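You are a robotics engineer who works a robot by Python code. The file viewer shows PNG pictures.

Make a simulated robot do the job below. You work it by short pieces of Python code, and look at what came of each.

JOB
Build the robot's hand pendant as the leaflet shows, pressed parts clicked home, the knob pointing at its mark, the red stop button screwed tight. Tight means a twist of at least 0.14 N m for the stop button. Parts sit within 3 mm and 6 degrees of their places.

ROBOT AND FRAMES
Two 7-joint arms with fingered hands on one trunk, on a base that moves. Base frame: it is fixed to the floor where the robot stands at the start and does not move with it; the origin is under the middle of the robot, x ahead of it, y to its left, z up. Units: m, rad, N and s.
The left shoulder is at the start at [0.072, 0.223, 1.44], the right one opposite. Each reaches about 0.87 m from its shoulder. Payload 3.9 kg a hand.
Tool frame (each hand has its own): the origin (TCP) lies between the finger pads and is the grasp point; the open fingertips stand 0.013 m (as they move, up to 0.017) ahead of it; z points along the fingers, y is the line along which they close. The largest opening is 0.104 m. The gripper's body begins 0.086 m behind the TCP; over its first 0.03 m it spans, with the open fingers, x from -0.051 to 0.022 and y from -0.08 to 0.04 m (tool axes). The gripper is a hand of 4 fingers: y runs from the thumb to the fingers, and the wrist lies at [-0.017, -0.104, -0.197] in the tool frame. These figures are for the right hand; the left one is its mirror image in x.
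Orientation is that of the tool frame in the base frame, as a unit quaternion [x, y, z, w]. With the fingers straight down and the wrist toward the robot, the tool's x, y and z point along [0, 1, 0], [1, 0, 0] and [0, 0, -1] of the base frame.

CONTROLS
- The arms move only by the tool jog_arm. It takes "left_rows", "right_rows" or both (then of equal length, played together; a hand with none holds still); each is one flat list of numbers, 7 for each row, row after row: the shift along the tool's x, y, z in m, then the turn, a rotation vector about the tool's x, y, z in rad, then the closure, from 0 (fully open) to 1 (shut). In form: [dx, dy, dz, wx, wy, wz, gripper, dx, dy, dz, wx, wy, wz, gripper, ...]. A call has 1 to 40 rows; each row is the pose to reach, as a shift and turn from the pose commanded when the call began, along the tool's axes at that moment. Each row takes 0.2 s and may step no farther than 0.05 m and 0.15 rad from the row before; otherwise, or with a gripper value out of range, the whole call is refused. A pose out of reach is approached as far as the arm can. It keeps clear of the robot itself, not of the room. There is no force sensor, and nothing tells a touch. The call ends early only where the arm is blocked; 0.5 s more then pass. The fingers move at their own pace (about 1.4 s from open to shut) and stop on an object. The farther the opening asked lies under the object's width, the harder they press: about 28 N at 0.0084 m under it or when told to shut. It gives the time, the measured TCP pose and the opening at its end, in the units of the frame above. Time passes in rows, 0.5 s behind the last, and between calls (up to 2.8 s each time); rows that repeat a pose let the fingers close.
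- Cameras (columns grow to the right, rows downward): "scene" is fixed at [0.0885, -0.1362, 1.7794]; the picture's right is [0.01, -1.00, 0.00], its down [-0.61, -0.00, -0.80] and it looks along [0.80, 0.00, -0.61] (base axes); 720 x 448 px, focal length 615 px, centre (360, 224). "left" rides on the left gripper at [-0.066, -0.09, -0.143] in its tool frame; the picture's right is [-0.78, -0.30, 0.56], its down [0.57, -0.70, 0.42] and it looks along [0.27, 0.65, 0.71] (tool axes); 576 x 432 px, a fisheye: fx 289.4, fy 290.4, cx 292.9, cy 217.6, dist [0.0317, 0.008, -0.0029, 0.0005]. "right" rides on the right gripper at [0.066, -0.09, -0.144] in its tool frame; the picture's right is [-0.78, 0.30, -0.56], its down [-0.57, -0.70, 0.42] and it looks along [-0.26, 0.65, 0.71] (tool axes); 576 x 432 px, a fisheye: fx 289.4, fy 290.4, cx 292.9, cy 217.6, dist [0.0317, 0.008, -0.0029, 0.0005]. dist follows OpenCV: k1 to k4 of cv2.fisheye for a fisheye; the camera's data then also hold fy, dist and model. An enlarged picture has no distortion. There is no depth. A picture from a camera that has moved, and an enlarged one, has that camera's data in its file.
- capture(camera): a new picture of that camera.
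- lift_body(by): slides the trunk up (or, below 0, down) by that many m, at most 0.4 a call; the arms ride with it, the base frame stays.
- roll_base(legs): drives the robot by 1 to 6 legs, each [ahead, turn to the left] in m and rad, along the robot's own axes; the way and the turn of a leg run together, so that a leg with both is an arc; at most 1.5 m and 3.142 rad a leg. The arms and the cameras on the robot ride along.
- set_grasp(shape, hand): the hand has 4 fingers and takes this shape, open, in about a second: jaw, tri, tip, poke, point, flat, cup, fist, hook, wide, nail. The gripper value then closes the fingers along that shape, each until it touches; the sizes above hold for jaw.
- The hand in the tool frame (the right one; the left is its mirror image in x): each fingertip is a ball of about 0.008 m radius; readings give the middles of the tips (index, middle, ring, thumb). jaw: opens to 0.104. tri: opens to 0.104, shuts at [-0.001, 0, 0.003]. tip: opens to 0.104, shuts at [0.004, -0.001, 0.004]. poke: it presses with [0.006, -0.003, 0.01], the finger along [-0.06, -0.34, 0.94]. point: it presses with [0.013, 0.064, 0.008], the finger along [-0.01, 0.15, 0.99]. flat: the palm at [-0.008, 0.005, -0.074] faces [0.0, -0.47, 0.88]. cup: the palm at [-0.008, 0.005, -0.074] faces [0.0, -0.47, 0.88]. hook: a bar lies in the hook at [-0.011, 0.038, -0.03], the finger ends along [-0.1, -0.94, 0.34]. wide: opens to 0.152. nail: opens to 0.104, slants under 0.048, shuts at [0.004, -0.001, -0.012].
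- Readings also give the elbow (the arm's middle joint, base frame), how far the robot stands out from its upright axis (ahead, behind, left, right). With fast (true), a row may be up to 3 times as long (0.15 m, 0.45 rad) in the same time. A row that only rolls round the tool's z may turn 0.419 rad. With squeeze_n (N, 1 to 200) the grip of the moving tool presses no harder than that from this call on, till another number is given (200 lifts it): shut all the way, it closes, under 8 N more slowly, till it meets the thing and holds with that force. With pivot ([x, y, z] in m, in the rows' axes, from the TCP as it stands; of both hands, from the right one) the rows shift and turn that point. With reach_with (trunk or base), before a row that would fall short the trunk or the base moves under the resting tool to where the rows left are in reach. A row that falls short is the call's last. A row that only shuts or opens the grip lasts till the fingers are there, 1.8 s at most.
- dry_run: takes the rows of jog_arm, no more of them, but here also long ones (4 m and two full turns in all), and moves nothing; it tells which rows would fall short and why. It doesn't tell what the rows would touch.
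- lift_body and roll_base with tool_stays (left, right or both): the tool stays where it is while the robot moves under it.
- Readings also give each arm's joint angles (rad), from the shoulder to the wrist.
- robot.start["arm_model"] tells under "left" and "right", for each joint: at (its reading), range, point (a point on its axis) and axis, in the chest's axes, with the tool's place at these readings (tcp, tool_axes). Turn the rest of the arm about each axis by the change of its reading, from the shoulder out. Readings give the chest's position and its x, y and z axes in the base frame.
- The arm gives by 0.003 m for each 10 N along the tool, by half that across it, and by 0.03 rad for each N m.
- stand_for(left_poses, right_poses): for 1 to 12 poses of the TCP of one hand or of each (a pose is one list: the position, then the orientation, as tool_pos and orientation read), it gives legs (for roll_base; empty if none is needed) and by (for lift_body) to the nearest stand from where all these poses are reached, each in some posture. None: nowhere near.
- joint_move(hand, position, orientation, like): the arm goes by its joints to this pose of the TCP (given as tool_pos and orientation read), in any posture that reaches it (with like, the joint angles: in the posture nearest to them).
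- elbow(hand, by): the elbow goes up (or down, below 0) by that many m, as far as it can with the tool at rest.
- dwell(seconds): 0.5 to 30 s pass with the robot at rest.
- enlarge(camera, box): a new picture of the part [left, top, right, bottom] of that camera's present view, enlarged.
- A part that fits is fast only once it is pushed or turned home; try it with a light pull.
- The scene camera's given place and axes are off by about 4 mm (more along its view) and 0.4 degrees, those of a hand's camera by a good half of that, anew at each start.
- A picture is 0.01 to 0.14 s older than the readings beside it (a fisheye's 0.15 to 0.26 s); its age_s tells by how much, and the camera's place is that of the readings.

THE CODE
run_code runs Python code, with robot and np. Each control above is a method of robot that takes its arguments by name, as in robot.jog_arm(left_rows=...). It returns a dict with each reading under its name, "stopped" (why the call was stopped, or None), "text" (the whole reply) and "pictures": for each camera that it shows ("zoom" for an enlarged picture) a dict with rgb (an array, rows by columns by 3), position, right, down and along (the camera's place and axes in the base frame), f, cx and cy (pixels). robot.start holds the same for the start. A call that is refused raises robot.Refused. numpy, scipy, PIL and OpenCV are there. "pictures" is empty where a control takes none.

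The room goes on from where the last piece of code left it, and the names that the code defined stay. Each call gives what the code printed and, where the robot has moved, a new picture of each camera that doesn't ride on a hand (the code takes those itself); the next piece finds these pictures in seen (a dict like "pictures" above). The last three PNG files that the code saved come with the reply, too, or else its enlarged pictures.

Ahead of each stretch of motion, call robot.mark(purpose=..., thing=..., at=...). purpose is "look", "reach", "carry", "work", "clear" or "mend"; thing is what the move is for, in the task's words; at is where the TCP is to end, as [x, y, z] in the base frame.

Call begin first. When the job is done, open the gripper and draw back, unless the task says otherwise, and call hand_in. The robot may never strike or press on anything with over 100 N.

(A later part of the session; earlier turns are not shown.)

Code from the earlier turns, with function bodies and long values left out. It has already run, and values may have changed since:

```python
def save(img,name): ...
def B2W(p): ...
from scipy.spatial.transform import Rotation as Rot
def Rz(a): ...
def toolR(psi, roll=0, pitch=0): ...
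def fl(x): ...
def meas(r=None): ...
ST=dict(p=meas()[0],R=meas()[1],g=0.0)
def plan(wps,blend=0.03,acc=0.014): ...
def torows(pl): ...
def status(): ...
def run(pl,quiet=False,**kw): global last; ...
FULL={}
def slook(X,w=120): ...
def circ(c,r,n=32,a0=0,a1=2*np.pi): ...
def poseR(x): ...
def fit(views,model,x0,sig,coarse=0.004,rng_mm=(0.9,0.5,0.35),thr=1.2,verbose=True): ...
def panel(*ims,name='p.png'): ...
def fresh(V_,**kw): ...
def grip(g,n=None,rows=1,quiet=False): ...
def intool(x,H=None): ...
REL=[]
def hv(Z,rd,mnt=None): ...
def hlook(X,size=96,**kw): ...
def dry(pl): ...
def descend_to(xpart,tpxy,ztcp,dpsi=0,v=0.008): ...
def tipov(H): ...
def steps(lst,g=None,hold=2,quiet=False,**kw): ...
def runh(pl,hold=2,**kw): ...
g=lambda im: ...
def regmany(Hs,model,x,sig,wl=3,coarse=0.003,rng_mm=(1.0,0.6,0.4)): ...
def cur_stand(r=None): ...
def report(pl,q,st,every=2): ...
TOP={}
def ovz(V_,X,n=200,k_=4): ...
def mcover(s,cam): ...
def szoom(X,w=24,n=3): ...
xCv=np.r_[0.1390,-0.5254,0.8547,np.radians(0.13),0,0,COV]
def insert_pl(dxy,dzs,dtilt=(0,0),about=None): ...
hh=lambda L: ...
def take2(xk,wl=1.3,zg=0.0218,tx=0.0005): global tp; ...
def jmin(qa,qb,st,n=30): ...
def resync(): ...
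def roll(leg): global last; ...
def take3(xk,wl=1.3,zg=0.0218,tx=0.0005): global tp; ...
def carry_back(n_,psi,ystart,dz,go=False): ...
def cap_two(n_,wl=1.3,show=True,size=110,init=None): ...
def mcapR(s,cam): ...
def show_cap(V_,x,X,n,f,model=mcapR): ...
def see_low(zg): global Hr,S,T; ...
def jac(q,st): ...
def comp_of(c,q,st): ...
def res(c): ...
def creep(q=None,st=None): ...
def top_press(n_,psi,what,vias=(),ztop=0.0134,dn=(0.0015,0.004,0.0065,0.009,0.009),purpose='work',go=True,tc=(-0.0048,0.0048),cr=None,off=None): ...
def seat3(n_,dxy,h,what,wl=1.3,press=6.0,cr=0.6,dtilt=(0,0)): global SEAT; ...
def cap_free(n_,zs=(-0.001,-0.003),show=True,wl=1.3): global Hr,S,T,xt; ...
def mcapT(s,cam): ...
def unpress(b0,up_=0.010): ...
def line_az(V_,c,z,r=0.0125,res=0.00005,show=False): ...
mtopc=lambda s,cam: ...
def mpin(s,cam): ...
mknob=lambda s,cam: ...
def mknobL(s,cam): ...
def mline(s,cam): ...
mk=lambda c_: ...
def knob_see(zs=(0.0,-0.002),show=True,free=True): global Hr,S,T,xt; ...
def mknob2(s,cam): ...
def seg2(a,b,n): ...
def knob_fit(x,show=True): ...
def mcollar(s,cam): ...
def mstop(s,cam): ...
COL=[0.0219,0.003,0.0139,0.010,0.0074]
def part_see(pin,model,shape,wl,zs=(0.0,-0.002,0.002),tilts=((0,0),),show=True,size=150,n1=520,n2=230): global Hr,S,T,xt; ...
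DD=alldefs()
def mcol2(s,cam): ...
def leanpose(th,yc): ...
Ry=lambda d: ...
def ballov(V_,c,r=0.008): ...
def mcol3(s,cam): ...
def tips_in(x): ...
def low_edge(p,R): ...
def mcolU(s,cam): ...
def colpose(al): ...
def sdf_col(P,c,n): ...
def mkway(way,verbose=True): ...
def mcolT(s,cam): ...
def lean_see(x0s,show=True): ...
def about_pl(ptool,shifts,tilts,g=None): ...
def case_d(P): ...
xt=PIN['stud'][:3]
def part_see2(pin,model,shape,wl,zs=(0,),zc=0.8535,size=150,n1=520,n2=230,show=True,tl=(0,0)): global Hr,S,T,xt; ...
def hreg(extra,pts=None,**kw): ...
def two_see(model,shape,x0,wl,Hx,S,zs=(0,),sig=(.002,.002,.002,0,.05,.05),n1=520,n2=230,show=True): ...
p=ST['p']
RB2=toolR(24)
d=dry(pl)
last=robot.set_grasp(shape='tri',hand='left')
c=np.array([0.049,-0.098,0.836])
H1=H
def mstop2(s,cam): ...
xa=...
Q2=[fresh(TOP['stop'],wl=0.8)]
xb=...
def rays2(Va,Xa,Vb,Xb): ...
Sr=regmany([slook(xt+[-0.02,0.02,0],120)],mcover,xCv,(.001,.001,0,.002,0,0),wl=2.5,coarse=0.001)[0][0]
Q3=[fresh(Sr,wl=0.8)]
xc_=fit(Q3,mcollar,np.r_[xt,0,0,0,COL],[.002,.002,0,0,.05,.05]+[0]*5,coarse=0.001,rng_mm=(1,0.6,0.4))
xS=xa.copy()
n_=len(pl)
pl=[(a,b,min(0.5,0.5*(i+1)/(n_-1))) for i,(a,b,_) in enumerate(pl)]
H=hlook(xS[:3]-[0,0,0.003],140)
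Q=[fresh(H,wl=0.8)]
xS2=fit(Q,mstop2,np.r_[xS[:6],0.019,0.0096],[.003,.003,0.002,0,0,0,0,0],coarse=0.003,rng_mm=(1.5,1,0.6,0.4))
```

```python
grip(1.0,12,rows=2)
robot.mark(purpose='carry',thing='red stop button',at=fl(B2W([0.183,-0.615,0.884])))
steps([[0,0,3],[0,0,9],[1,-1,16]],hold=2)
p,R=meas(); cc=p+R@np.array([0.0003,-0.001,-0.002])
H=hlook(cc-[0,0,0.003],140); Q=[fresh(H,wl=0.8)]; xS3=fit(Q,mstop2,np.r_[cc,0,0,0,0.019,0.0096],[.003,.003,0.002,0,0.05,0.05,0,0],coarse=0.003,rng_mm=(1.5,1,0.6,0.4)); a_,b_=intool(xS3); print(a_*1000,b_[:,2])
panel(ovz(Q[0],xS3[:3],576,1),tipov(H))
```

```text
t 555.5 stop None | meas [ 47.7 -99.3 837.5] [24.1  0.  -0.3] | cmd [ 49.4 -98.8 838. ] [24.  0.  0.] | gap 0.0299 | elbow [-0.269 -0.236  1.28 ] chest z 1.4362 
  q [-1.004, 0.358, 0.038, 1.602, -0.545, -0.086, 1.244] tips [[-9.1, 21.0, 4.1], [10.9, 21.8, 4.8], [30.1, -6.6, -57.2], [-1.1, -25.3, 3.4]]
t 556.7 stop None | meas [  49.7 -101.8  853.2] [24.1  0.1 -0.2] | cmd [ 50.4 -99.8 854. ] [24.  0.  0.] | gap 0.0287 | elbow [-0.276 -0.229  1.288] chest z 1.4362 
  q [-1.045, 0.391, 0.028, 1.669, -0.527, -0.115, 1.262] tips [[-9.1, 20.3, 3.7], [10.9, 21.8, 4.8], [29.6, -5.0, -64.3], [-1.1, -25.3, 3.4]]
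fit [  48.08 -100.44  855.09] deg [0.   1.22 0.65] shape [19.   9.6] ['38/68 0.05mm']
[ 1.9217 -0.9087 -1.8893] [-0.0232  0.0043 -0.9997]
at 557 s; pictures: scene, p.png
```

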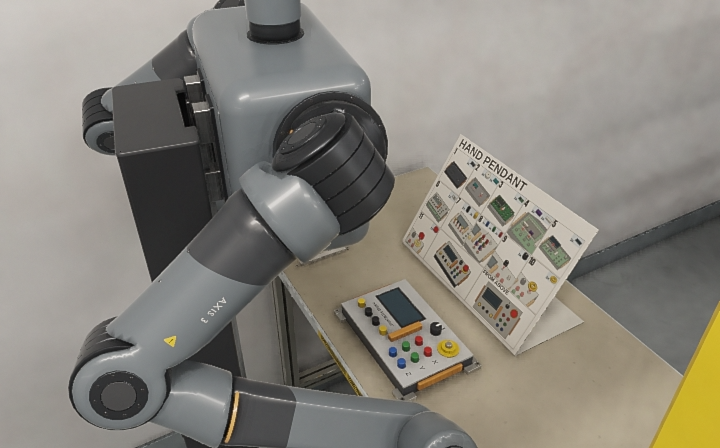

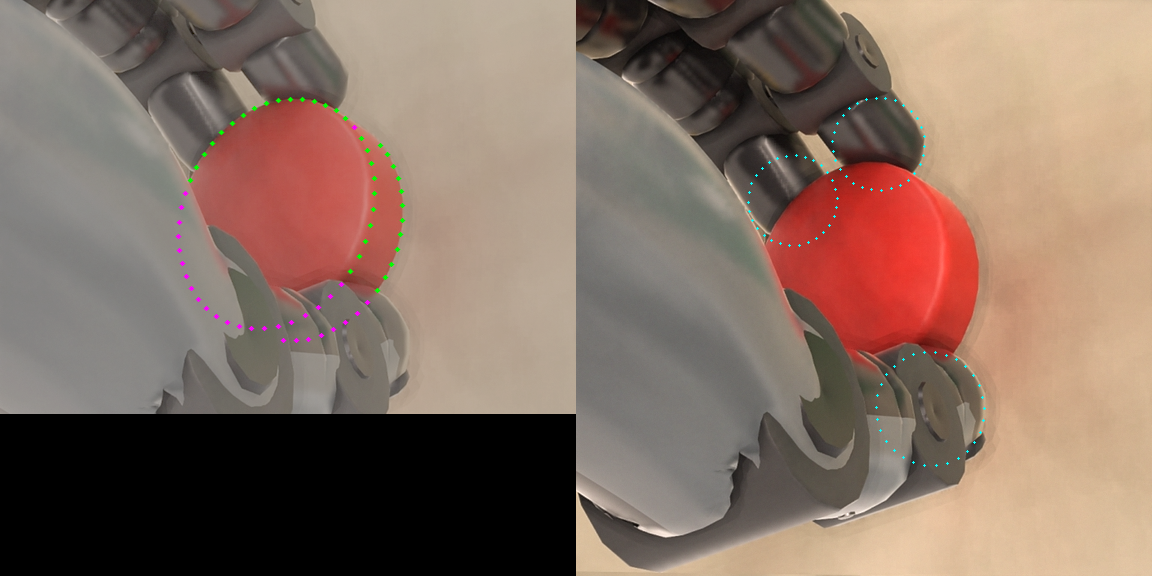

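```python
HB=0.019; tpT=np.array([0.0012,-0.001,-0.002]); tp=tpT+[0,0,HB]; RS=toolR(-45)
tgt=np.r_[xt[0]-0.0004,xt[1]-0.0008,0.8537+0.0164+0.005]-RS@tp; print(tgt)
pl=plan([([0.085,-0.16,0.885],toolR(20),1,0.03),([0.135,-0.28,0.905],toolR(4),1,0.04),([0.172,-0.52,0.906],toolR(-34),1,0.04),(tgt+[-0.001,0.012,0.012],RS,1,0.03),(tgt,RS,1,0.01)],blend=0.05,acc=0.010)
Q=report(pl,np.array(last['left_joint angles']),cur_stand(),0); d=dry(pl); print(d); assert d.startswith('every')
print([((a+b@tp)*1000).round(0).tolist() for a,b,_ in pl[-8:]])
runh(pl,hold=2)
p,R=meas(); cc=p+R@tpT
Hr,T=hreg([hlook(cc-[0,0,0.008],150)]); S=regmany([slook(xt+[-0.02,0.0,0.005])],mcover,xCv,(.001,.001,0,.002,0,0),wl=2.5,coarse=0.001)[0][0]
x0=T(np.r_[cc,0,0,0]); x0[3:6]=0; print('prior',((x0[:3]-xt)*1000).round(2))
x=two_see(mstop2,[0.019,0.0096],x0,0.8,Hr[0],S,zs=(0,-0.0015,0.0015),n2=260)
```

```text
[ 0.1829 -0.6163  0.8921]
rows 19 min leaf 0.103 wall 0.099 margin 0.08 maxerr 0.0000 maxdq 0.11 end [-0.12  0.46 -1.07  1.82 -0.26 -0.8   0.63]
every row is in reach
[[164.0, -468.0, 889.0], [169.0, -505.0, 889.0], [174.0, -534.0, 889.0], [177.0, -563.0, 888.0], [180.0, -588.0, 887.0], [182.0, -602.0, 886.0], [183.0, -610.0, 880.0], [183.0, -615.0, 875.0]]
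t 561.0 stop None | meas [ 184.2 -617.5  890.9] [-44.7  -0.1  -0. ] | cmd [ 182.9 -616.3  892.1] [-45.   0.   0.] | gap 0.0287 | elbow [-0.05  -0.24   1.166] chest z 1.4362 
  q [-0.129, 0.45, -1.063, 1.822, -0.257, -0.803, 0.62] tips [[-9.1, 20.3, 3.7], [10.9, 21.8, 4.8], [29.6, -5.0, -64.3], [-1.1, -25.3, 3.4]]
fit [ 137.9  -527.    854.79] deg [-0.01  0.03 -0.14] shape [159.8  249.7   23.9   54.8   60.11 112.15   8.55   8.     3.99] ['38/340 0.11mm', '47/340 0.16mm', '42/340 0.15mm', '24/340 0.10mm']
fit [ 138.18 -524.65  854.7 ] deg [0.1 0.  0. ] shape [159.8  249.7   23.9   54.8   60.11 112.15   8.55   8.     3.99] ['133/340 0.15mm']
prior [ 1.39  0.47 38.04]
  foot [ 0.94  0.63 38.37] tilt [ 2.3 -0.8] [40, 59]
  foot [ 0.94  0.63 38.37] tilt [ 2.3 -0.8] [40, 59]
  foot [ 0.93  0.63 38.38] tilt [ 2.3 -0.8] [40, 59]
at 561 s; pictures: scene
```

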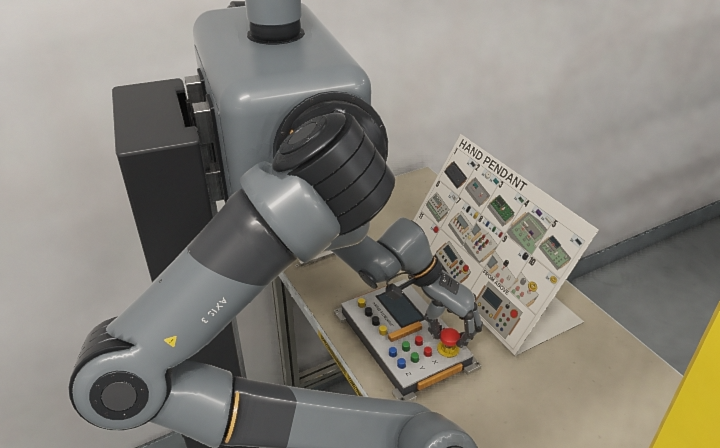

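```python
x=two_see(mstop2,[0.019,0.0096],x0,0.8,Hr[0],S,zs=(0,),n1=460,n2=240)
save(g(szoom(xt+[0,0,0.02],36,4)),'a.png')
```

```text
foot [ 0.94  0.63 38.37] tilt [ 2.3 -0.8] [40, 59]
at 561 s; pictures: p.png, a.png
```

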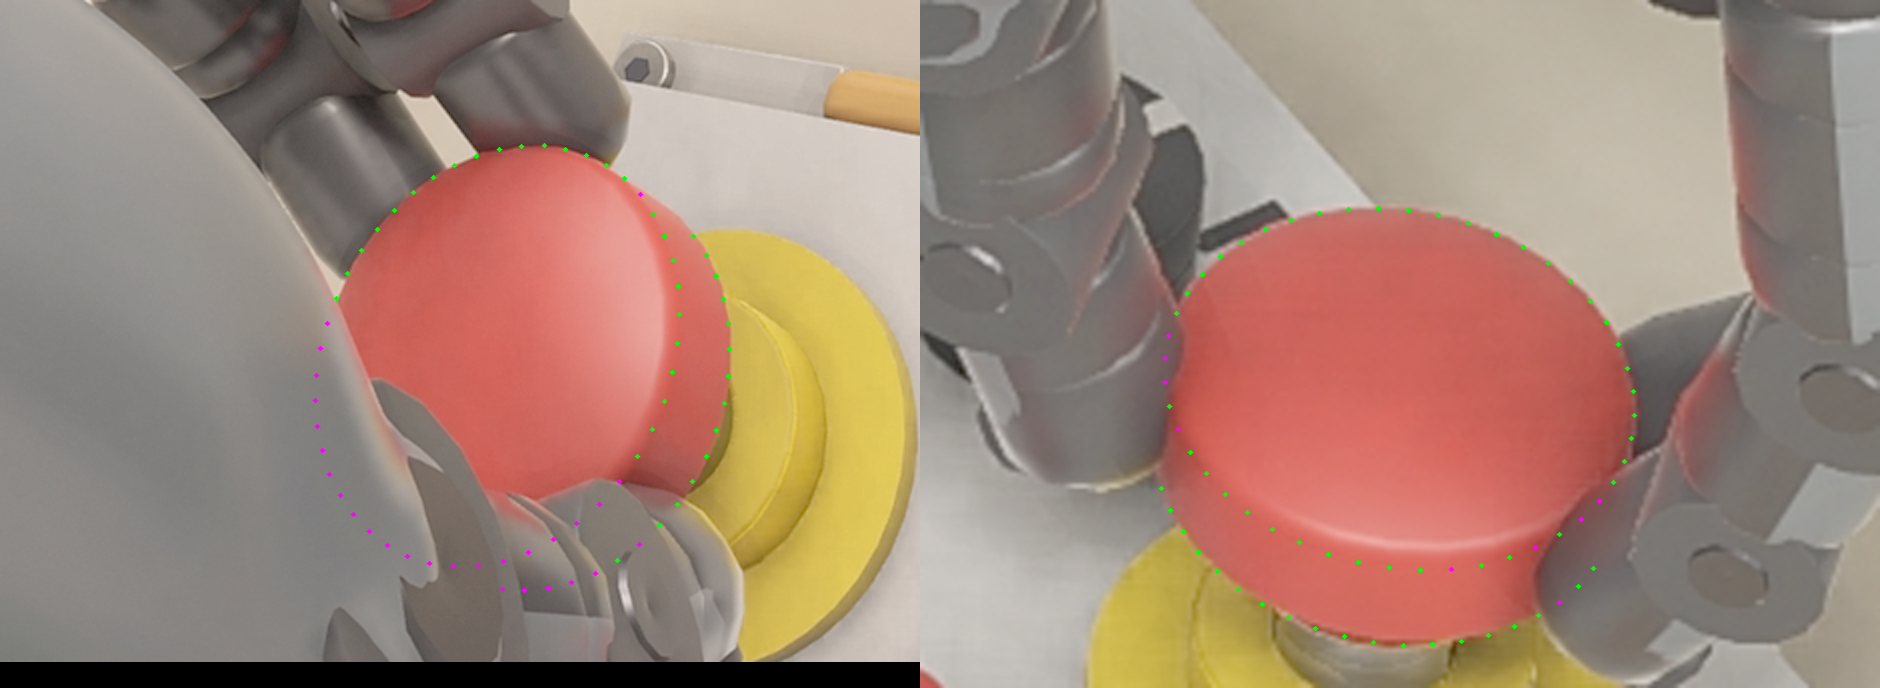

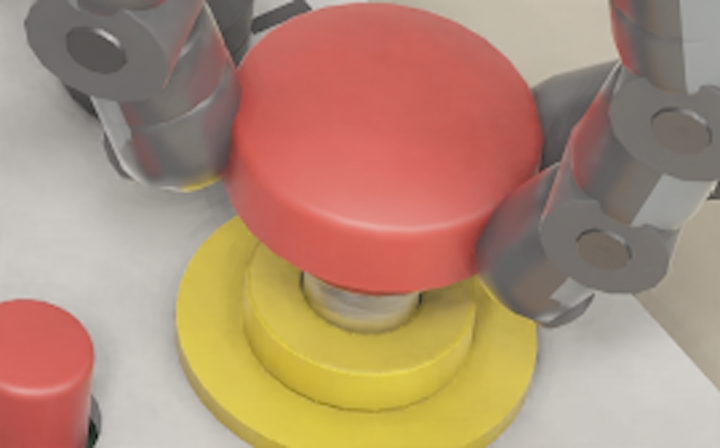

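```python
def stop_see(zs=(0,-0.0015,0.0015),show=True,hand=True):
    global Hr,T,S
    p,R=meas(); cc=p+R@tpT
    Hr,T=hreg([hlook(cc-[0,0,0.008],150)]); S=regmany([slook(xt+[-0.02,0.0,0.005])],mcover,xCv,(.001,.001,0,.002,0,0),wl=2.5,coarse=0.001)[0][0]
    x0=T(np.r_[cc,0,0,0]); x0[3:6]=0; print('prior',((x0[:3]-xt)*1000).round(2))
    x=two_see(mstop2,[0.019,0.0096],x0,0.8,Hr[0],S,zs=zs,n1=460,n2=240,show=show)
    print('  stem foot',((x[:3]-poseR(x)[:,2]*HB-xt)*1000).round(2)); return x
pl=insert_pl((-0.7,-0.8),[-0.5],dtilt=(-1,0.4))+insert_pl((-1.1,-1.2),[-1.5,-3,-4.5,-5.5],dtilt=(-1.8,0.6))
runh(pl,hold=2); x=stop_see()
```

```text
t 562.9 stop None | meas [ 180.7 -618.8  887. ] [-44.7  -1.7  -1. ] | cmd [ 182.  -616.9  886.6] [-45.   -1.7  -0.8] | gap 0.0273 | elbow [-0.053 -0.238  1.166] chest z 1.4362 
  q [-0.136, 0.456, -1.056, 1.806, -0.248, -0.75, 0.627] tips [[-9.1, 20.3, 3.7], [10.9, 21.8, 4.8], [29.9, -3.7, -64.0], [1.3, -25.2, 3.0]]
fit [ 136.3  -527.76  854.9 ] deg [0.09 0.35 0.03] shape [159.8  249.7   23.9   54.8   60.11 112.15   8.55   8.     3.99] ['51/340 0.13mm', '55/340 0.14mm', '62/340 0.15mm', '25/340 0.11mm']
fit [ 138.13 -524.66  854.7 ] deg [0.09 0.   0.  ] shape [159.8  249.7   23.9   54.8   60.11 112.15   8.55   8.     3.99] ['135/340 0.16mm']
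prior [-0.77  0.03 34.61]
  foot [-0.03  0.3  33.21] tilt [-1.3 -0.9] [39, 52]
  foot [-0.01  0.29 33.18] tilt [-1.3 -0.9] [39, 51]
  foot [-0.07  0.32 33.27] tilt [-1.5 -0.8] [36, 51]
  stem foot [ 0.27 -0.14 14.22]
at 563 s; pictures: scene, p.png
```

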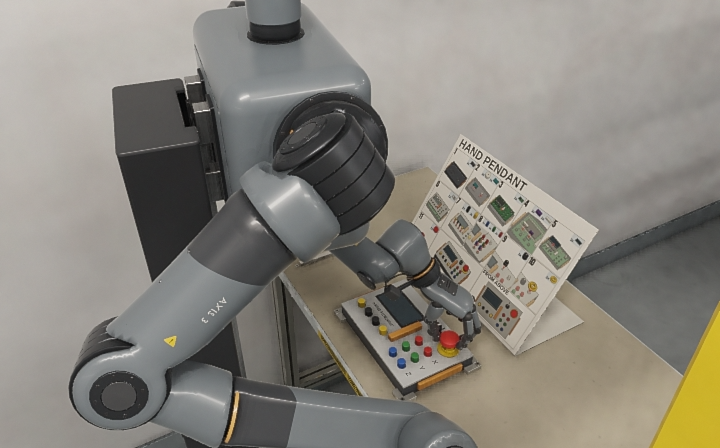

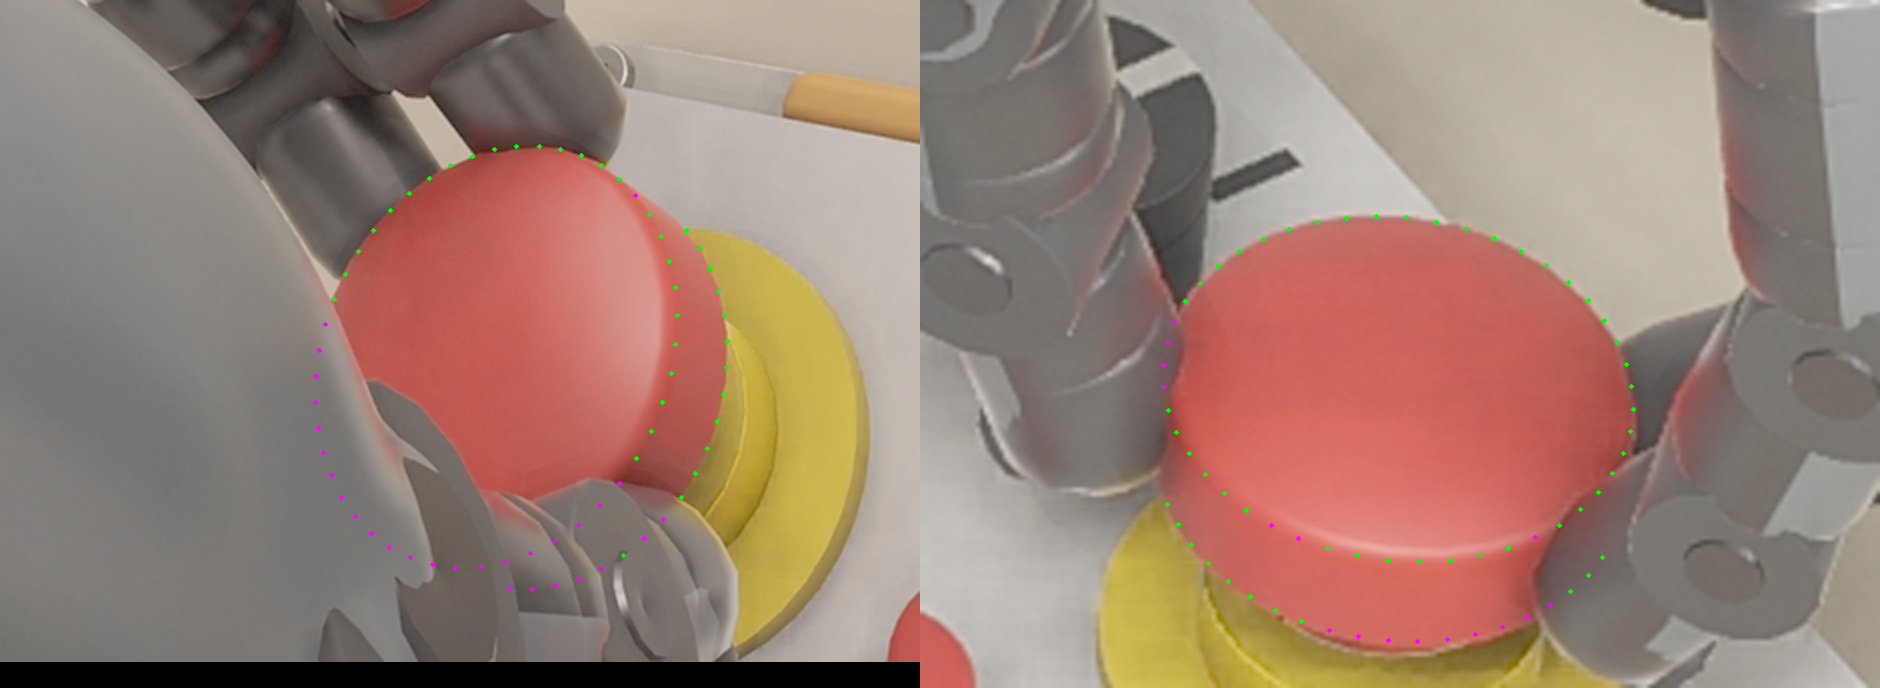

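```python
def mstop3(s,cam):
    r1,hh=s[:2]; az=np.arctan2(cam[1],cam[0])
    return [circ([0,0,-0.0003],r1-0.0003,36,az+1.5,az+2*np.pi-1.5),circ([0,0,-hh+0.0003],r1-0.0003,28,az-1.3,az+1.3)]
def stop_see(zs=(0,-0.0015,0.0015),show=True,hh=0.0102,sig=(.002,.002,.002,0,.03,.03)):
    global Hr,T,S
    p,R=meas(); cc=p+R@tpT
    Hr,T=hreg([hlook(cc-[0,0,0.008],150)]); S=regmany([slook(xt+[-0.02,0.0,0.005])],mcover,xCv,(.001,.001,0,.002,0,0),wl=2.5,coarse=0.001)[0][0]
    x0=T(np.r_[cc,0,0,0]); x0[3:6]=0; print('prior',((x0[:3]-xt)*1000).round(2))
    x=two_see(mstop3,[0.019,hh],x0,0.8,Hr[0],S,zs=zs,n1=460,n2=240,show=show,sig=sig)
    print('  stem foot',((x[:3]-poseR(x)[:,2]*HB-xt)*1000).round(2)); return x
for hh in (0.0096,0.010,0.0104): x=two_see(mstop3,[0.019,hh],x,0.8,Hr[0],S,zs=(0,),show=False)
steps([[0,0,-1],[0,0,-2],[0,0,-2.6]],hold=2); x=stop_see()
```

```text
foot [ 0.05  0.09 32.92] tilt [ 0.2 -2.5] [38, 58]
  foot [ 0.14  0.18 33.04] tilt [-0.3 -1.7] [39, 58]
  foot [ 0.31  0.25 33.14] tilt [-0.7 -0.6] [37, 58]
t 563.9 stop None | meas [ 181.2 -618.2  885.8] [-44.9  -1.6  -1.1] | cmd [ 182.  -616.9  884. ] [-45.   -1.7  -0.8] | gap 0.0282 | elbow [-0.053 -0.24   1.166] chest z 1.4362 
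  q [-0.136, 0.452, -1.056, 1.801, -0.251, -0.747, 0.628] tips [[-9.1, 20.3, 3.7], [10.9, 21.8, 4.8], [29.9, -3.7, -64.0], [1.3, -25.2, 3.0]]
fit [ 137.94 -527.19  854.53] deg [-0.02  0.38 -0.06] shape [159.8  249.7   23.9   54.8   60.11 112.15   8.55   8.     3.99] ['50/340 0.13mm', '55/340 0.14mm', '62/340 0.14mm', '26/340 0.09mm']
fit [ 138.14 -524.67  854.7 ] deg [0.09 0.   0.  ] shape [159.8  249.7   23.9   54.8   60.11 112.15   8.55   8.     3.99] ['142/340 0.18mm']
prior [-1.63  0.16 33.76]
  foot [ 0.29  0.23 33.01] tilt [-0.4 -0.9] [38, 59]
  foot [ 0.28  0.24 33.  ] tilt [-0.4 -1. ] [38, 59]
  foot [ 0.3   0.22 33.  ] tilt [-0.3 -1. ] [38, 59]
  stem foot [ 0.6   0.1  14.01]
at 564 s; pictures: scene, p.png
```

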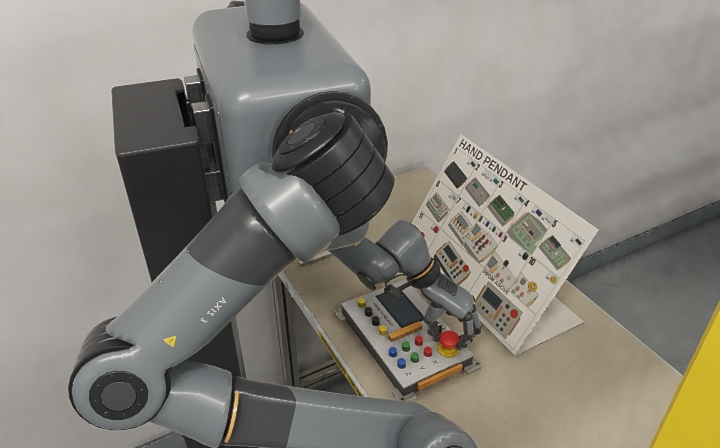

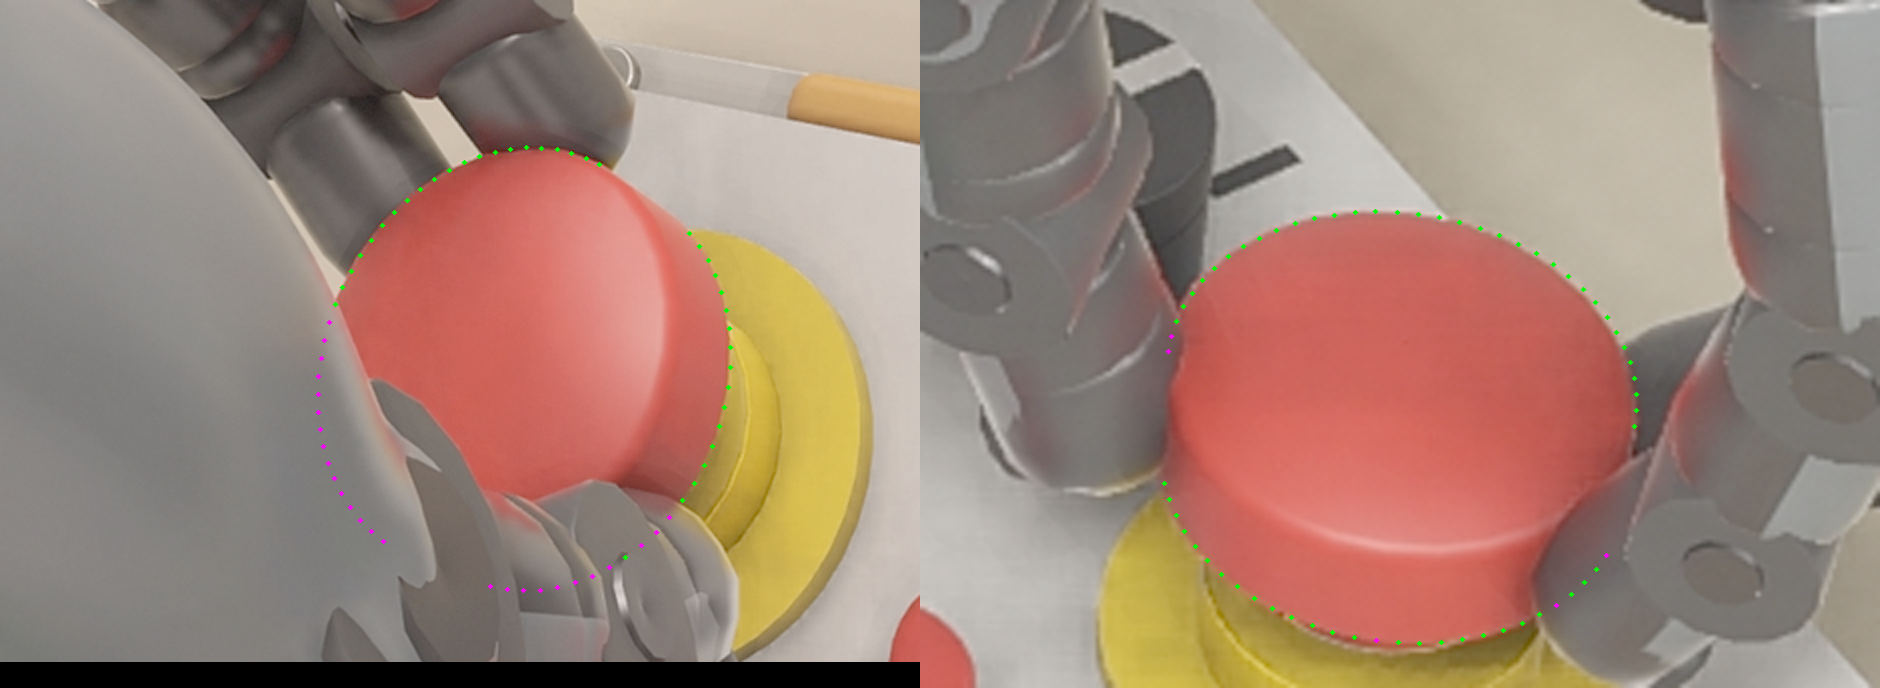

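```python
def cam_in_tool():
    rd={k_:v for k_,v in last.items() if k_ not in('pictures','text')}
    Rt=Rot.from_quat(rd['left_orientation']).as_matrix(); t=np.mean([r_[0] for r_ in REL],0); Rm=Rot.concatenate([r_[1] for r_ in REL]).mean().as_matrix()
    Z=dict(FULL['F']); Z['position']=np.array(rd['left_tool_pos'])+Rt@t; Z['right'],Z['down'],Z['along']=(Rt@Rm).T
    V_=hv(Z,rd); p,R=meas(); return R.T@(V_['position']-p),R.T@np.c_[V_['right'],V_['down'],V_['along']]
CT,CR=cam_in_tool(); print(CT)
def in_tool_cam(X,V_): return CT+CR@(np.c_[V_['right'],V_['down'],V_['along']].T@(X-V_['position']))
tb=in_tool_cam(x[:3],Hr[0]); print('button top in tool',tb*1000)
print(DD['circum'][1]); 
tt=np.array(last['left_fingertips'])[[0,1,3],:2]; cc_=np.linalg.solve(2*(tt[1:]-tt[0]),(tt[1:]**2).sum(1)-(tt[0]**2).sum()); print(cc_*1000,np.linalg.norm(tt[0]-cc_)*1000)
def turn_pl(deg,tb,dz=0,step=8.2,g=None,p=None,R=None,ease=True):
    p=ST['p'] if p is None else p; R=ST['R'] if R is None else R; c=p+R@tb
    n=int(np.ceil(abs(deg)/step))+(1 if ease else 0); w=np.ones(n)
    if ease: w[0]=w[-1]=0.5
    u=np.cumsum(w)/w.sum(); out=[]
    for a in u:
        Rn=Rz(np.radians(deg*a))@R; out.append((c+[0,0,dz*a/1000]-Rn@tb,Rn,ST['g'] if g is None else g))
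    return out
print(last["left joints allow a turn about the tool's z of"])
for deg in (-80,-100,-120,-135):
    pl=turn_pl(deg,tb); print(deg,robot.dry_run(left_rows=torows(pl))['text'][:330]); report(pl,np.array(last['left_joint angles']),cur_stand(),0)
```

```text
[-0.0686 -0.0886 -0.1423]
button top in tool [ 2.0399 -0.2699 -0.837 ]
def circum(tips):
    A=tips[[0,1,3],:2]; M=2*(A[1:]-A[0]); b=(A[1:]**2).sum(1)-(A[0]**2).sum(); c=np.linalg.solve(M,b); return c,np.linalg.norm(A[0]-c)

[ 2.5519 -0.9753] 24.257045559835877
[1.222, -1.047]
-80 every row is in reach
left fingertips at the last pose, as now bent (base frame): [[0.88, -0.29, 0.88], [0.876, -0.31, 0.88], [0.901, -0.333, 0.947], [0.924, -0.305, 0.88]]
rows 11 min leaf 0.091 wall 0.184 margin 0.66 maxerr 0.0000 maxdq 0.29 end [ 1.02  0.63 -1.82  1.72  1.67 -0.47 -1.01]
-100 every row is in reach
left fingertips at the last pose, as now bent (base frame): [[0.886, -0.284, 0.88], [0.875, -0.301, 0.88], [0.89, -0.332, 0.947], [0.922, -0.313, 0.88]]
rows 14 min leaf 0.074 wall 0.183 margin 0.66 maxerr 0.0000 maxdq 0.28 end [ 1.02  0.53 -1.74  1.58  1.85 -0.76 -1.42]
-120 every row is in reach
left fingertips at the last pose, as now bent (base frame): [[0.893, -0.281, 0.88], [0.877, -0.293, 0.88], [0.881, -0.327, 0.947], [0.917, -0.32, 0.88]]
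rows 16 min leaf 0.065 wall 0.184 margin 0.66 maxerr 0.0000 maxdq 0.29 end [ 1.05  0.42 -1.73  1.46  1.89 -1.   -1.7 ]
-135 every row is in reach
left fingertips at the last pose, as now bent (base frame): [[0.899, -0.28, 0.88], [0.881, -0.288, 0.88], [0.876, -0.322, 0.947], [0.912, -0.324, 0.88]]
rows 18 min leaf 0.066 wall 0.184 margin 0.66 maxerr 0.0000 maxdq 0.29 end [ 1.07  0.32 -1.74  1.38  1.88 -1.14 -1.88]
at 564 s; pictures: scene
```

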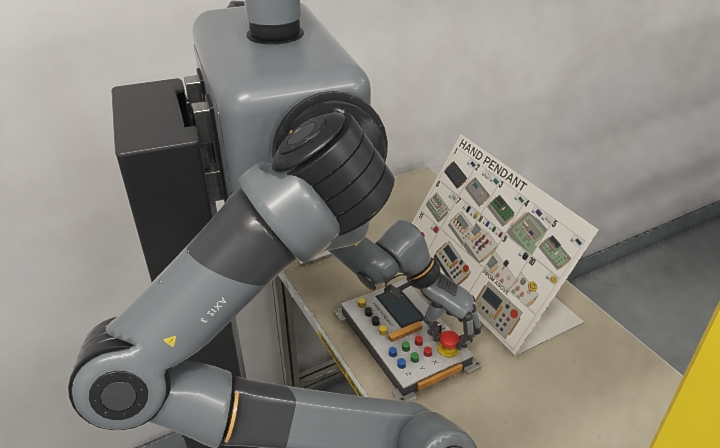

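```python
tb=np.array([0.0022,-0.0005,-0.001])
pl=turn_pl(-100,tb,dz=0.0,step=8.0)
Q=report(pl+turn_pl(160,tb,p=pl[-1][0],R=pl[-1][1]),np.array(last['left_joint angles']),cur_stand(),3)
robot.mark(purpose='work',thing='red stop button (screw on)',at=fl(B2W(pl[-1][0])))
runh(pl,hold=2); print(last["left joints allow a turn about the tool's z of"])
def stop_scene(x0,show=True):
    S=regmany([slook(xt+[-0.02,0.0,0.005])],mcover,xCv,(.001,.001,0,.002,0,0),wl=2.5,coarse=0.001)[0][0]
    out=[]
    for dz in (0,-0.001,-0.002):
        Q=[fresh(S,wl=0.8)]; x=fit(Q,mstop3,np.r_[xt[0]+0.0002,xt[1]+0.0002,x0[2]+dz,0,0,0,0.019,0.0103],[.0003,.0003,.003,0,0.01,0.01,0,0],coarse=0,rng_mm=(1.2,0.8,0.5,0.4),verbose=False); out.append((int(Q[0]['ov'][-1][1].sum()),x,Q))
    out.sort(key=lambda t:-t[0]); n_,x,Q=out[0]; print('top',((x[:3]-xt)*1000).round(2),np.degrees(x[4:6]).round(1),n_)
    if show: panel(ovz(Q[0],xt+[0,0.01,0.015],330,3))
    return x
xs=stop_scene(x)
```

```text
0 [ 0.182 -0.617  0.884] -49.0 [-0.09  0.49 -1.08  1.81 -0.18 -0.73  0.58] leaf 0.099 wall 0.213 err 0.0000 dq 0.08 [-0.04 -0.23  1.17]
3 [ 0.181 -0.616  0.884] -72.0 [ 0.2   0.67 -1.27  1.85  0.25 -0.61  0.27] leaf 0.105 wall 0.185 err 0.0000 dq 0.15 [ 0.05 -0.2   1.2 ]
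6 [ 0.181 -0.615  0.884] -95.0 [ 0.59  0.75 -1.56  1.84  0.75 -0.47 -0.11] leaf 0.109 wall 0.196 err 0.0000 dq 0.18 [ 0.15 -0.21  1.25]
9 [ 0.181 -0.614  0.884] -118.0 [ 1.    0.66 -1.84  1.77  1.49 -0.39 -0.77] leaf 0.094 wall 0.254 err 0.0000 dq 0.28 [ 0.22 -0.27  1.32]
12 [ 0.181 -0.614  0.884] -141.0 [ 1.02  0.55 -1.75  1.61  1.83 -0.71 -1.36] leaf 0.077 wall 0.286 err 0.0000 dq 0.14 [ 0.23 -0.3   1.31]
15 [ 0.181 -0.614  0.884] -133.0 [ 1.02  0.59 -1.78  1.67  1.78 -0.59 -1.2 ] leaf 0.084 wall 0.275 err 0.0000 dq 0.15 [ 0.23 -0.29  1.31]
18 [ 0.181 -0.615  0.884] -109.0 [ 0.99  0.69 -1.92  1.8   1.12 -0.27 -0.32] leaf 0.099 wall 0.244 err 0.0000 dq 0.40 [ 0.22 -0.26  1.32]
21 [ 0.181 -0.616  0.884] -85.0 [ 0.49  0.75 -1.52  1.84  0.47 -0.48  0.19] leaf 0.111 wall 0.187 err 0.0000 dq 0.18 [ 0.12 -0.2   1.24]
24 [ 0.181 -0.617  0.884] -61.0 [ 0.11  0.63 -1.24  1.83  0.02 -0.65  0.52] leaf 0.101 wall 0.189 err 0.0000 dq 0.14 [ 0.03 -0.21  1.19]
27 [ 0.182 -0.617  0.884] -37.0 [-0.15  0.43 -1.07  1.77 -0.38 -0.79  0.82] leaf 0.099 wall 0.227 err 0.0000 dq 0.13 [-0.06 -0.24  1.16]
30 [ 0.183 -0.617  0.884] -13.0 [-0.31  0.21 -0.97  1.67 -0.72 -0.93  1.14] leaf 0.103 wall 0.282 err 0.0000 dq 0.11 [-0.11 -0.3   1.16]
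33 [ 0.184 -0.617  0.884] 11.0 [-0.37  0.01 -0.92  1.53 -0.95 -1.12  1.47] leaf 0.106 wall 0.336 err 0.0000 dq 0.11 [-0.13 -0.35  1.16]
34 [ 0.184 -0.617  0.884] 15.0 [-0.37 -0.02 -0.91  1.51 -0.98 -1.15  1.53] leaf 0.106 wall 0.338 err 0.0000 dq 0.05 [-0.13 -0.36  1.16]
rows 35 min leaf 0.075 wall 0.182 margin 0.38 maxerr 0.0000 maxdq 0.40 end [-0.37 -0.02 -0.91  1.51 -0.98 -1.15  1.53]
t 567.2 stop None | meas [ 181.2 -615.   886.2] [-144.8   -1.5   -0.9] | cmd [ 181.5 -613.5  884. ] [-145.    -1.7   -0.8] | gap 0.0282 | elbow [ 0.229 -0.311  1.307] chest z 1.4378 
  q [1.004, 0.538, -1.724, 1.59, 1.826, -0.768, -1.412] tips [[-8.0, 18.8, 4.2], [11.3, 20.8, 3.9], [29.9, -3.7, -64.0], [-0.7, -25.8, 3.1]]
[2.967, -0.349]
fit [ 138.11 -524.74  854.7 ] deg [0.06 0.   0.  ] shape [159.8  249.7   23.9   54.8   60.11 112.15   8.55   8.     3.99] ['132/340 0.16mm']
top [ 0.75 -0.29 31.81] [ 0.1 -0.3] 21
at 567 s; pictures: scene, p.png
```

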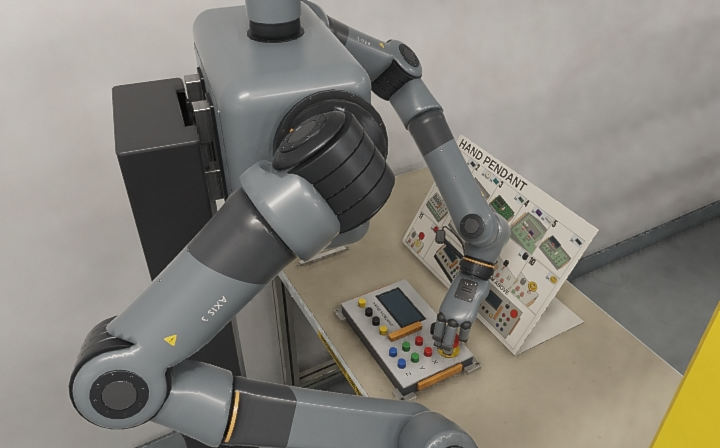

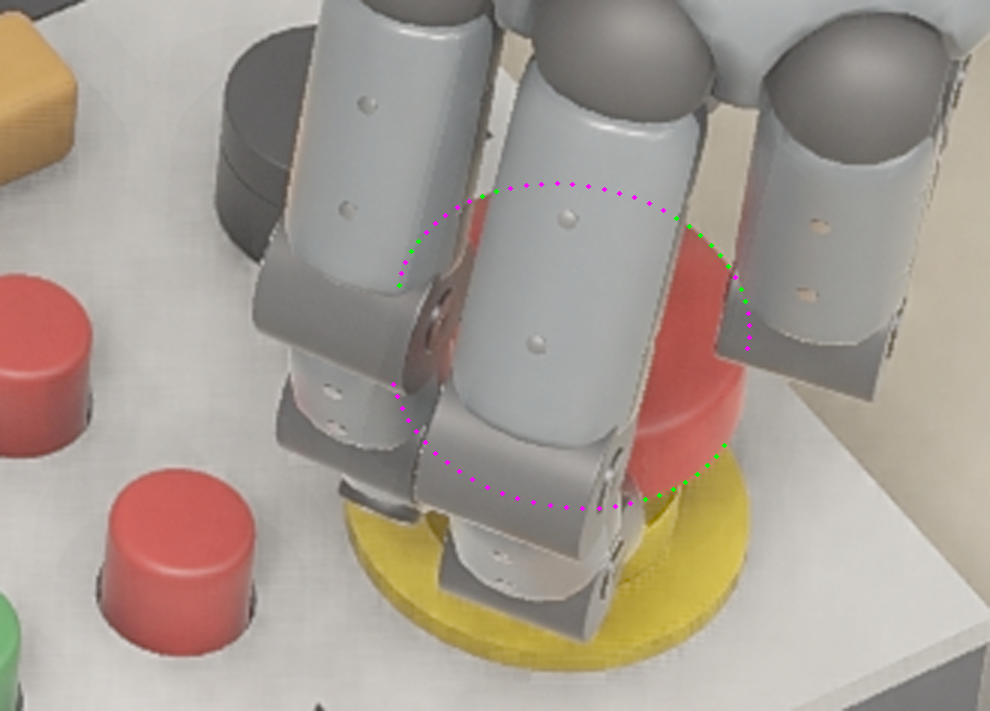

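```python
def mboth(s,cam):
    top=s[0]; az=np.arctan2(cam[1],cam[0]); r1=0.0187; hh=0.0103
    return [circ([0,0,top-0.0003],r1,36,az+1.5,az+2*np.pi-1.5),circ([0,0,top-hh+0.0003],r1,28,az-1.3,az+1.3),
            circ([0,0,0.003],0.0219,30,az-1.6,az+1.6),circ([0,0,0.0002],0.0219,22,az-1.2,az+1.2),circ([0,0,0.003],0.0139,14,az-1.0,az+1.0),circ([0,0,0.010],0.0139,14,az-0.9,az+0.9)]
def stop_hand(top0,show=True):
    H=hlook(xt+[0,0,0.015],170); out=[]
    for dt in (0,-0.001,0.001,-0.002):
        Q=[fresh(H,wl=0.8)]; x=fit(Q,mboth,np.r_[xt[0]-0.0005,xt[1]-0.0018,0.8543,0,0,0,top0+dt],[.003,.003,.0015,0,.004,.004,.003],coarse=0.004,rng_mm=(1.2,0.8,0.5,0.4),verbose=False); out.append((int(Q[0]['ov'][-1][1].sum()),x,Q))
    out.sort(key=lambda t:-t[0]); print([(n_,(x[:3]*1000).round(1).tolist(),round(x[6]*1000,2)) for n_,x,Q in out[:3]]); n_,x,Q=out[0]
    print(' top in tool',(in_tool_cam(x[:3]+[0,0,x[6]],H)*1000).round(2))
    if show: panel(ovz(Q[0],x[:3]+[0,0,0.015],500,2))
    return x,H
xb_,H=stop_hand(0.0325)
```

```text
[(83, [183.1, -614.2, 854.9], np.float64(33.4)), (83, [183.1, -614.2, 854.9], np.float64(33.4)), (63, [182.9, -614.8, 856.3], np.float64(31.26))]
 top in tool [ 1.23 -1.5  -2.34]
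at 567 s; pictures: p.png
```

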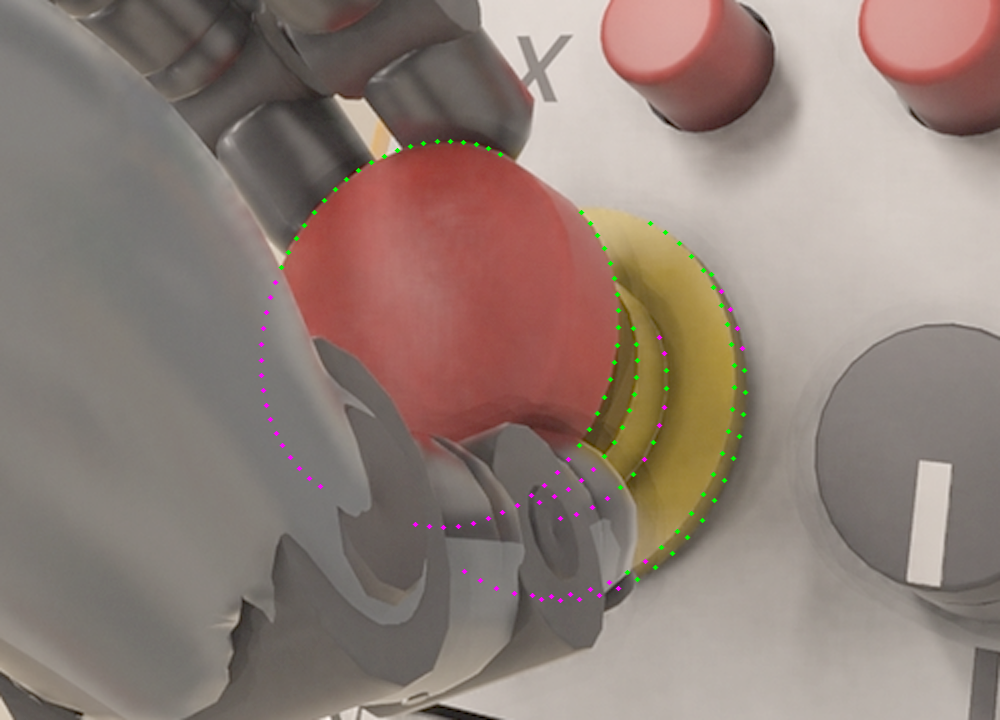

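```python
tb=np.array([0.0018,-0.0009,-0.001])
pl=turn_pl(-120,tb,step=8.0); Q=report(pl,np.array(last['left_joint angles']),cur_stand(),2); print(dry(pl))
```

```text
0 [ 0.182 -0.613  0.884] -149.0 [ 1.01  0.51 -1.72  1.55  1.84 -0.83 -1.48] leaf 0.072 wall 0.297 err 0.0000 dq 0.07 [ 0.23 -0.31  1.31]
2 [ 0.182 -0.613  0.884] -165.0 [ 1.03  0.42 -1.71  1.45  1.87 -1.01 -1.7 ] leaf 0.066 wall 0.325 err 0.0000 dq 0.11 [ 0.23 -0.34  1.3 ]
4 [ 0.182 -0.613  0.884] 179.0 [ 1.06  0.32 -1.73  1.37  1.86 -1.16 -1.89] leaf 0.069 wall 0.345 err 0.0000 dq 0.09 [ 0.23 -0.37  1.3 ]
6 [ 0.183 -0.612  0.884] 163.0 [ 1.09  0.23 -1.77  1.31  1.83 -1.29 -2.07] leaf 0.078 wall 0.345 err 0.0000 dq 0.09 [ 0.22 -0.4   1.3 ]
8 [ 0.184 -0.612  0.884] 147.0 [ 1.12  0.15 -1.82  1.28  1.77 -1.38 -2.24] leaf 0.085 wall 0.345 err 0.0000 dq 0.08 [ 0.22 -0.42  1.3 ]
10 [ 0.184 -0.613  0.884] 131.0 [ 1.14  0.09 -1.88  1.28  1.71 -1.44 -2.39] leaf 0.088 wall 0.345 err 0.0000 dq 0.08 [ 0.21 -0.44  1.31]
12 [ 0.185 -0.613  0.884] 115.0 [ 1.18  0.04 -1.95  1.31  1.62 -1.47 -2.53] leaf 0.099 wall 0.346 err 0.0000 dq 0.07 [ 0.21 -0.45  1.31]
14 [ 0.185 -0.613  0.884] 99.0 [ 1.22  0.   -2.03  1.38  1.53 -1.48 -2.66] leaf 0.118 wall 0.346 err 0.0000 dq 0.06 [ 0.21 -0.46  1.32]
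15 [ 0.185 -0.613  0.884] 95.0 [ 1.23 -0.   -2.05  1.39  1.51 -1.47 -2.69] leaf 0.124 wall 0.346 err 0.0000 dq 0.03 [ 0.21 -0.47  1.32]
rows 16 min leaf 0.066 wall 0.297 margin 0.31 maxerr 0.0000 maxdq 0.11 end [ 1.23 -0.   -2.05  1.39  1.51 -1.47 -2.69]
every row is in reach
at 567 s; pictures: scene
```

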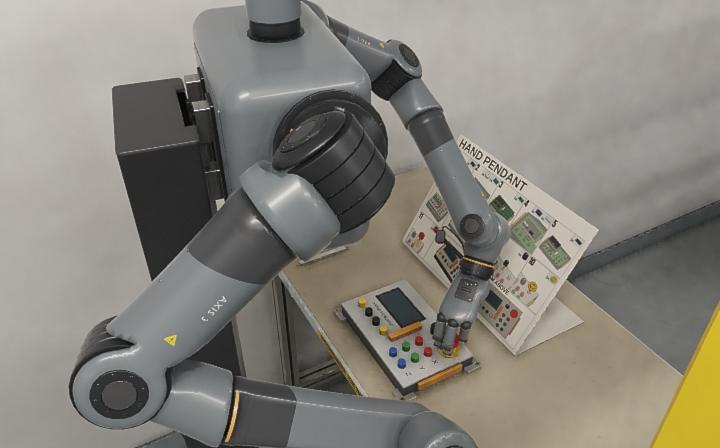

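```python
pl=turn_pl(-105,tb,dz=-0.3,step=8.2); runh(pl,hold=2)
xb_,H=stop_hand(0.0325,show=False)
S=regmany([slook(xt+[-0.02,0.0,0.005])],mcover,xCv,(.001,.001,0,.002,0,0),wl=2.5,coarse=0.001)[0][0]
panel(ovz(dict(H,ov=[]),xt+[0,0,0.015],500,2),ovz(dict(S,ov=[]),xt+[0,0.01,0.015],300,3))
```

```text
t 570.7 stop None | meas [ 187.1 -613.9  884.7] [110.   -1.9  -0.7] | cmd [ 184.7 -613.   883.7] [110.   -1.7  -0.8] | gap 0.0283 | elbow [ 0.211 -0.458  1.316] chest z 1.4368 
  q [1.196, 0.03, -1.974, 1.339, 1.597, -1.471, -2.566] tips [[-8.0, 18.8, 4.2], [11.3, 20.8, 3.9], [29.9, -3.7, -64.0], [0.0, -26.2, 3.2]]
[(77, [185.4, -615.3, 853.8], np.float64(32.29)), (77, [185.4, -615.3, 853.7], np.float64(32.3)), (77, [185.4, -615.3, 853.8], np.float64(32.28))]
 top in tool [ 1.82 -0.97 -1.93]
fit [ 137.89 -524.84  854.7 ] deg [-0.02  0.    0.  ] shape [159.8  249.7   23.9   54.8   60.11 112.15   8.55   8.     3.99] ['127/340 0.15mm']
at 571 s; pictures: scene, p.png
```

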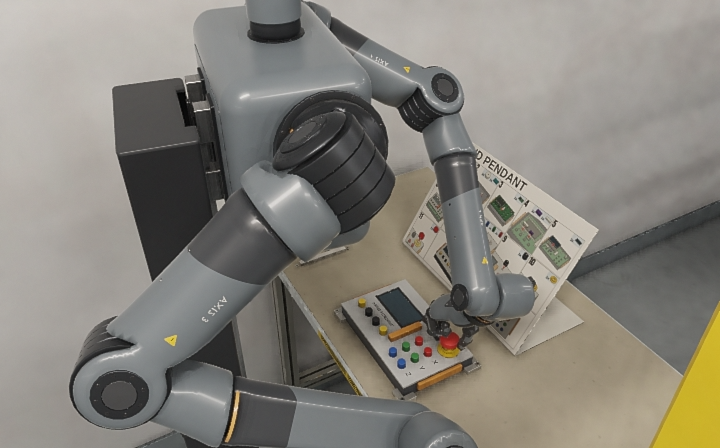

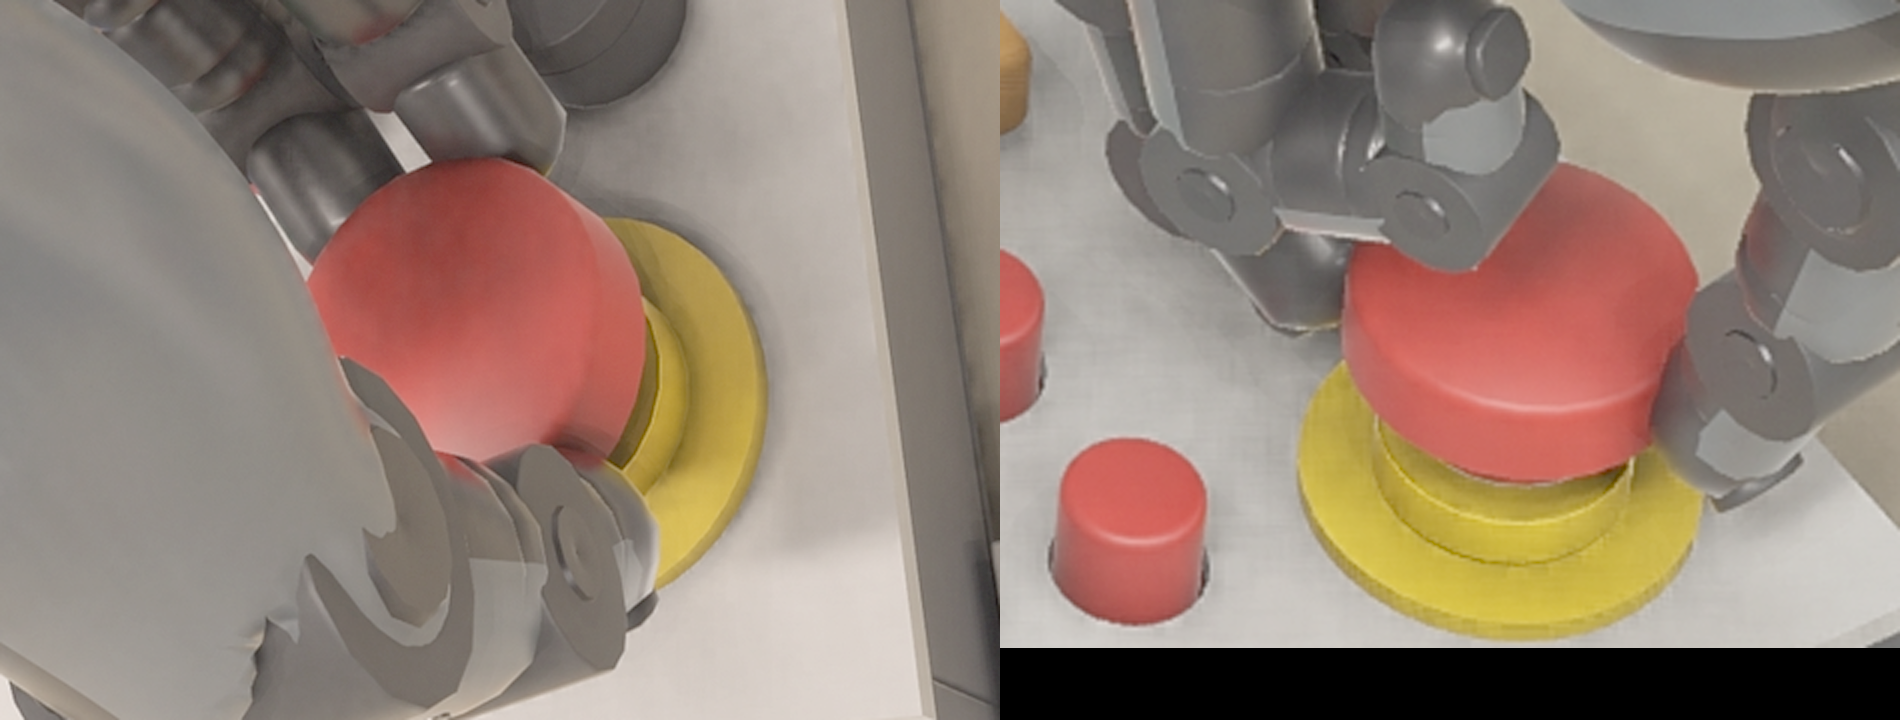

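```python
xs=stop_scene(np.r_[xt[:2],xt[2]+0.033])
H=hlook(xt+[0,0,0.015],170)
Hs=[hlook(xt+[0.0,0.06,0],170),H]
```

```text
fit [ 137.89 -524.83  854.7 ] deg [-0.02  0.    0.  ] shape [159.8  249.7   23.9   54.8   60.11 112.15   8.55   8.     3.99] ['127/340 0.16mm']
top [ 0.69 -0.22 31.18] [ 0.  -0.3] 48
at 571 s; pictures: p.png
```

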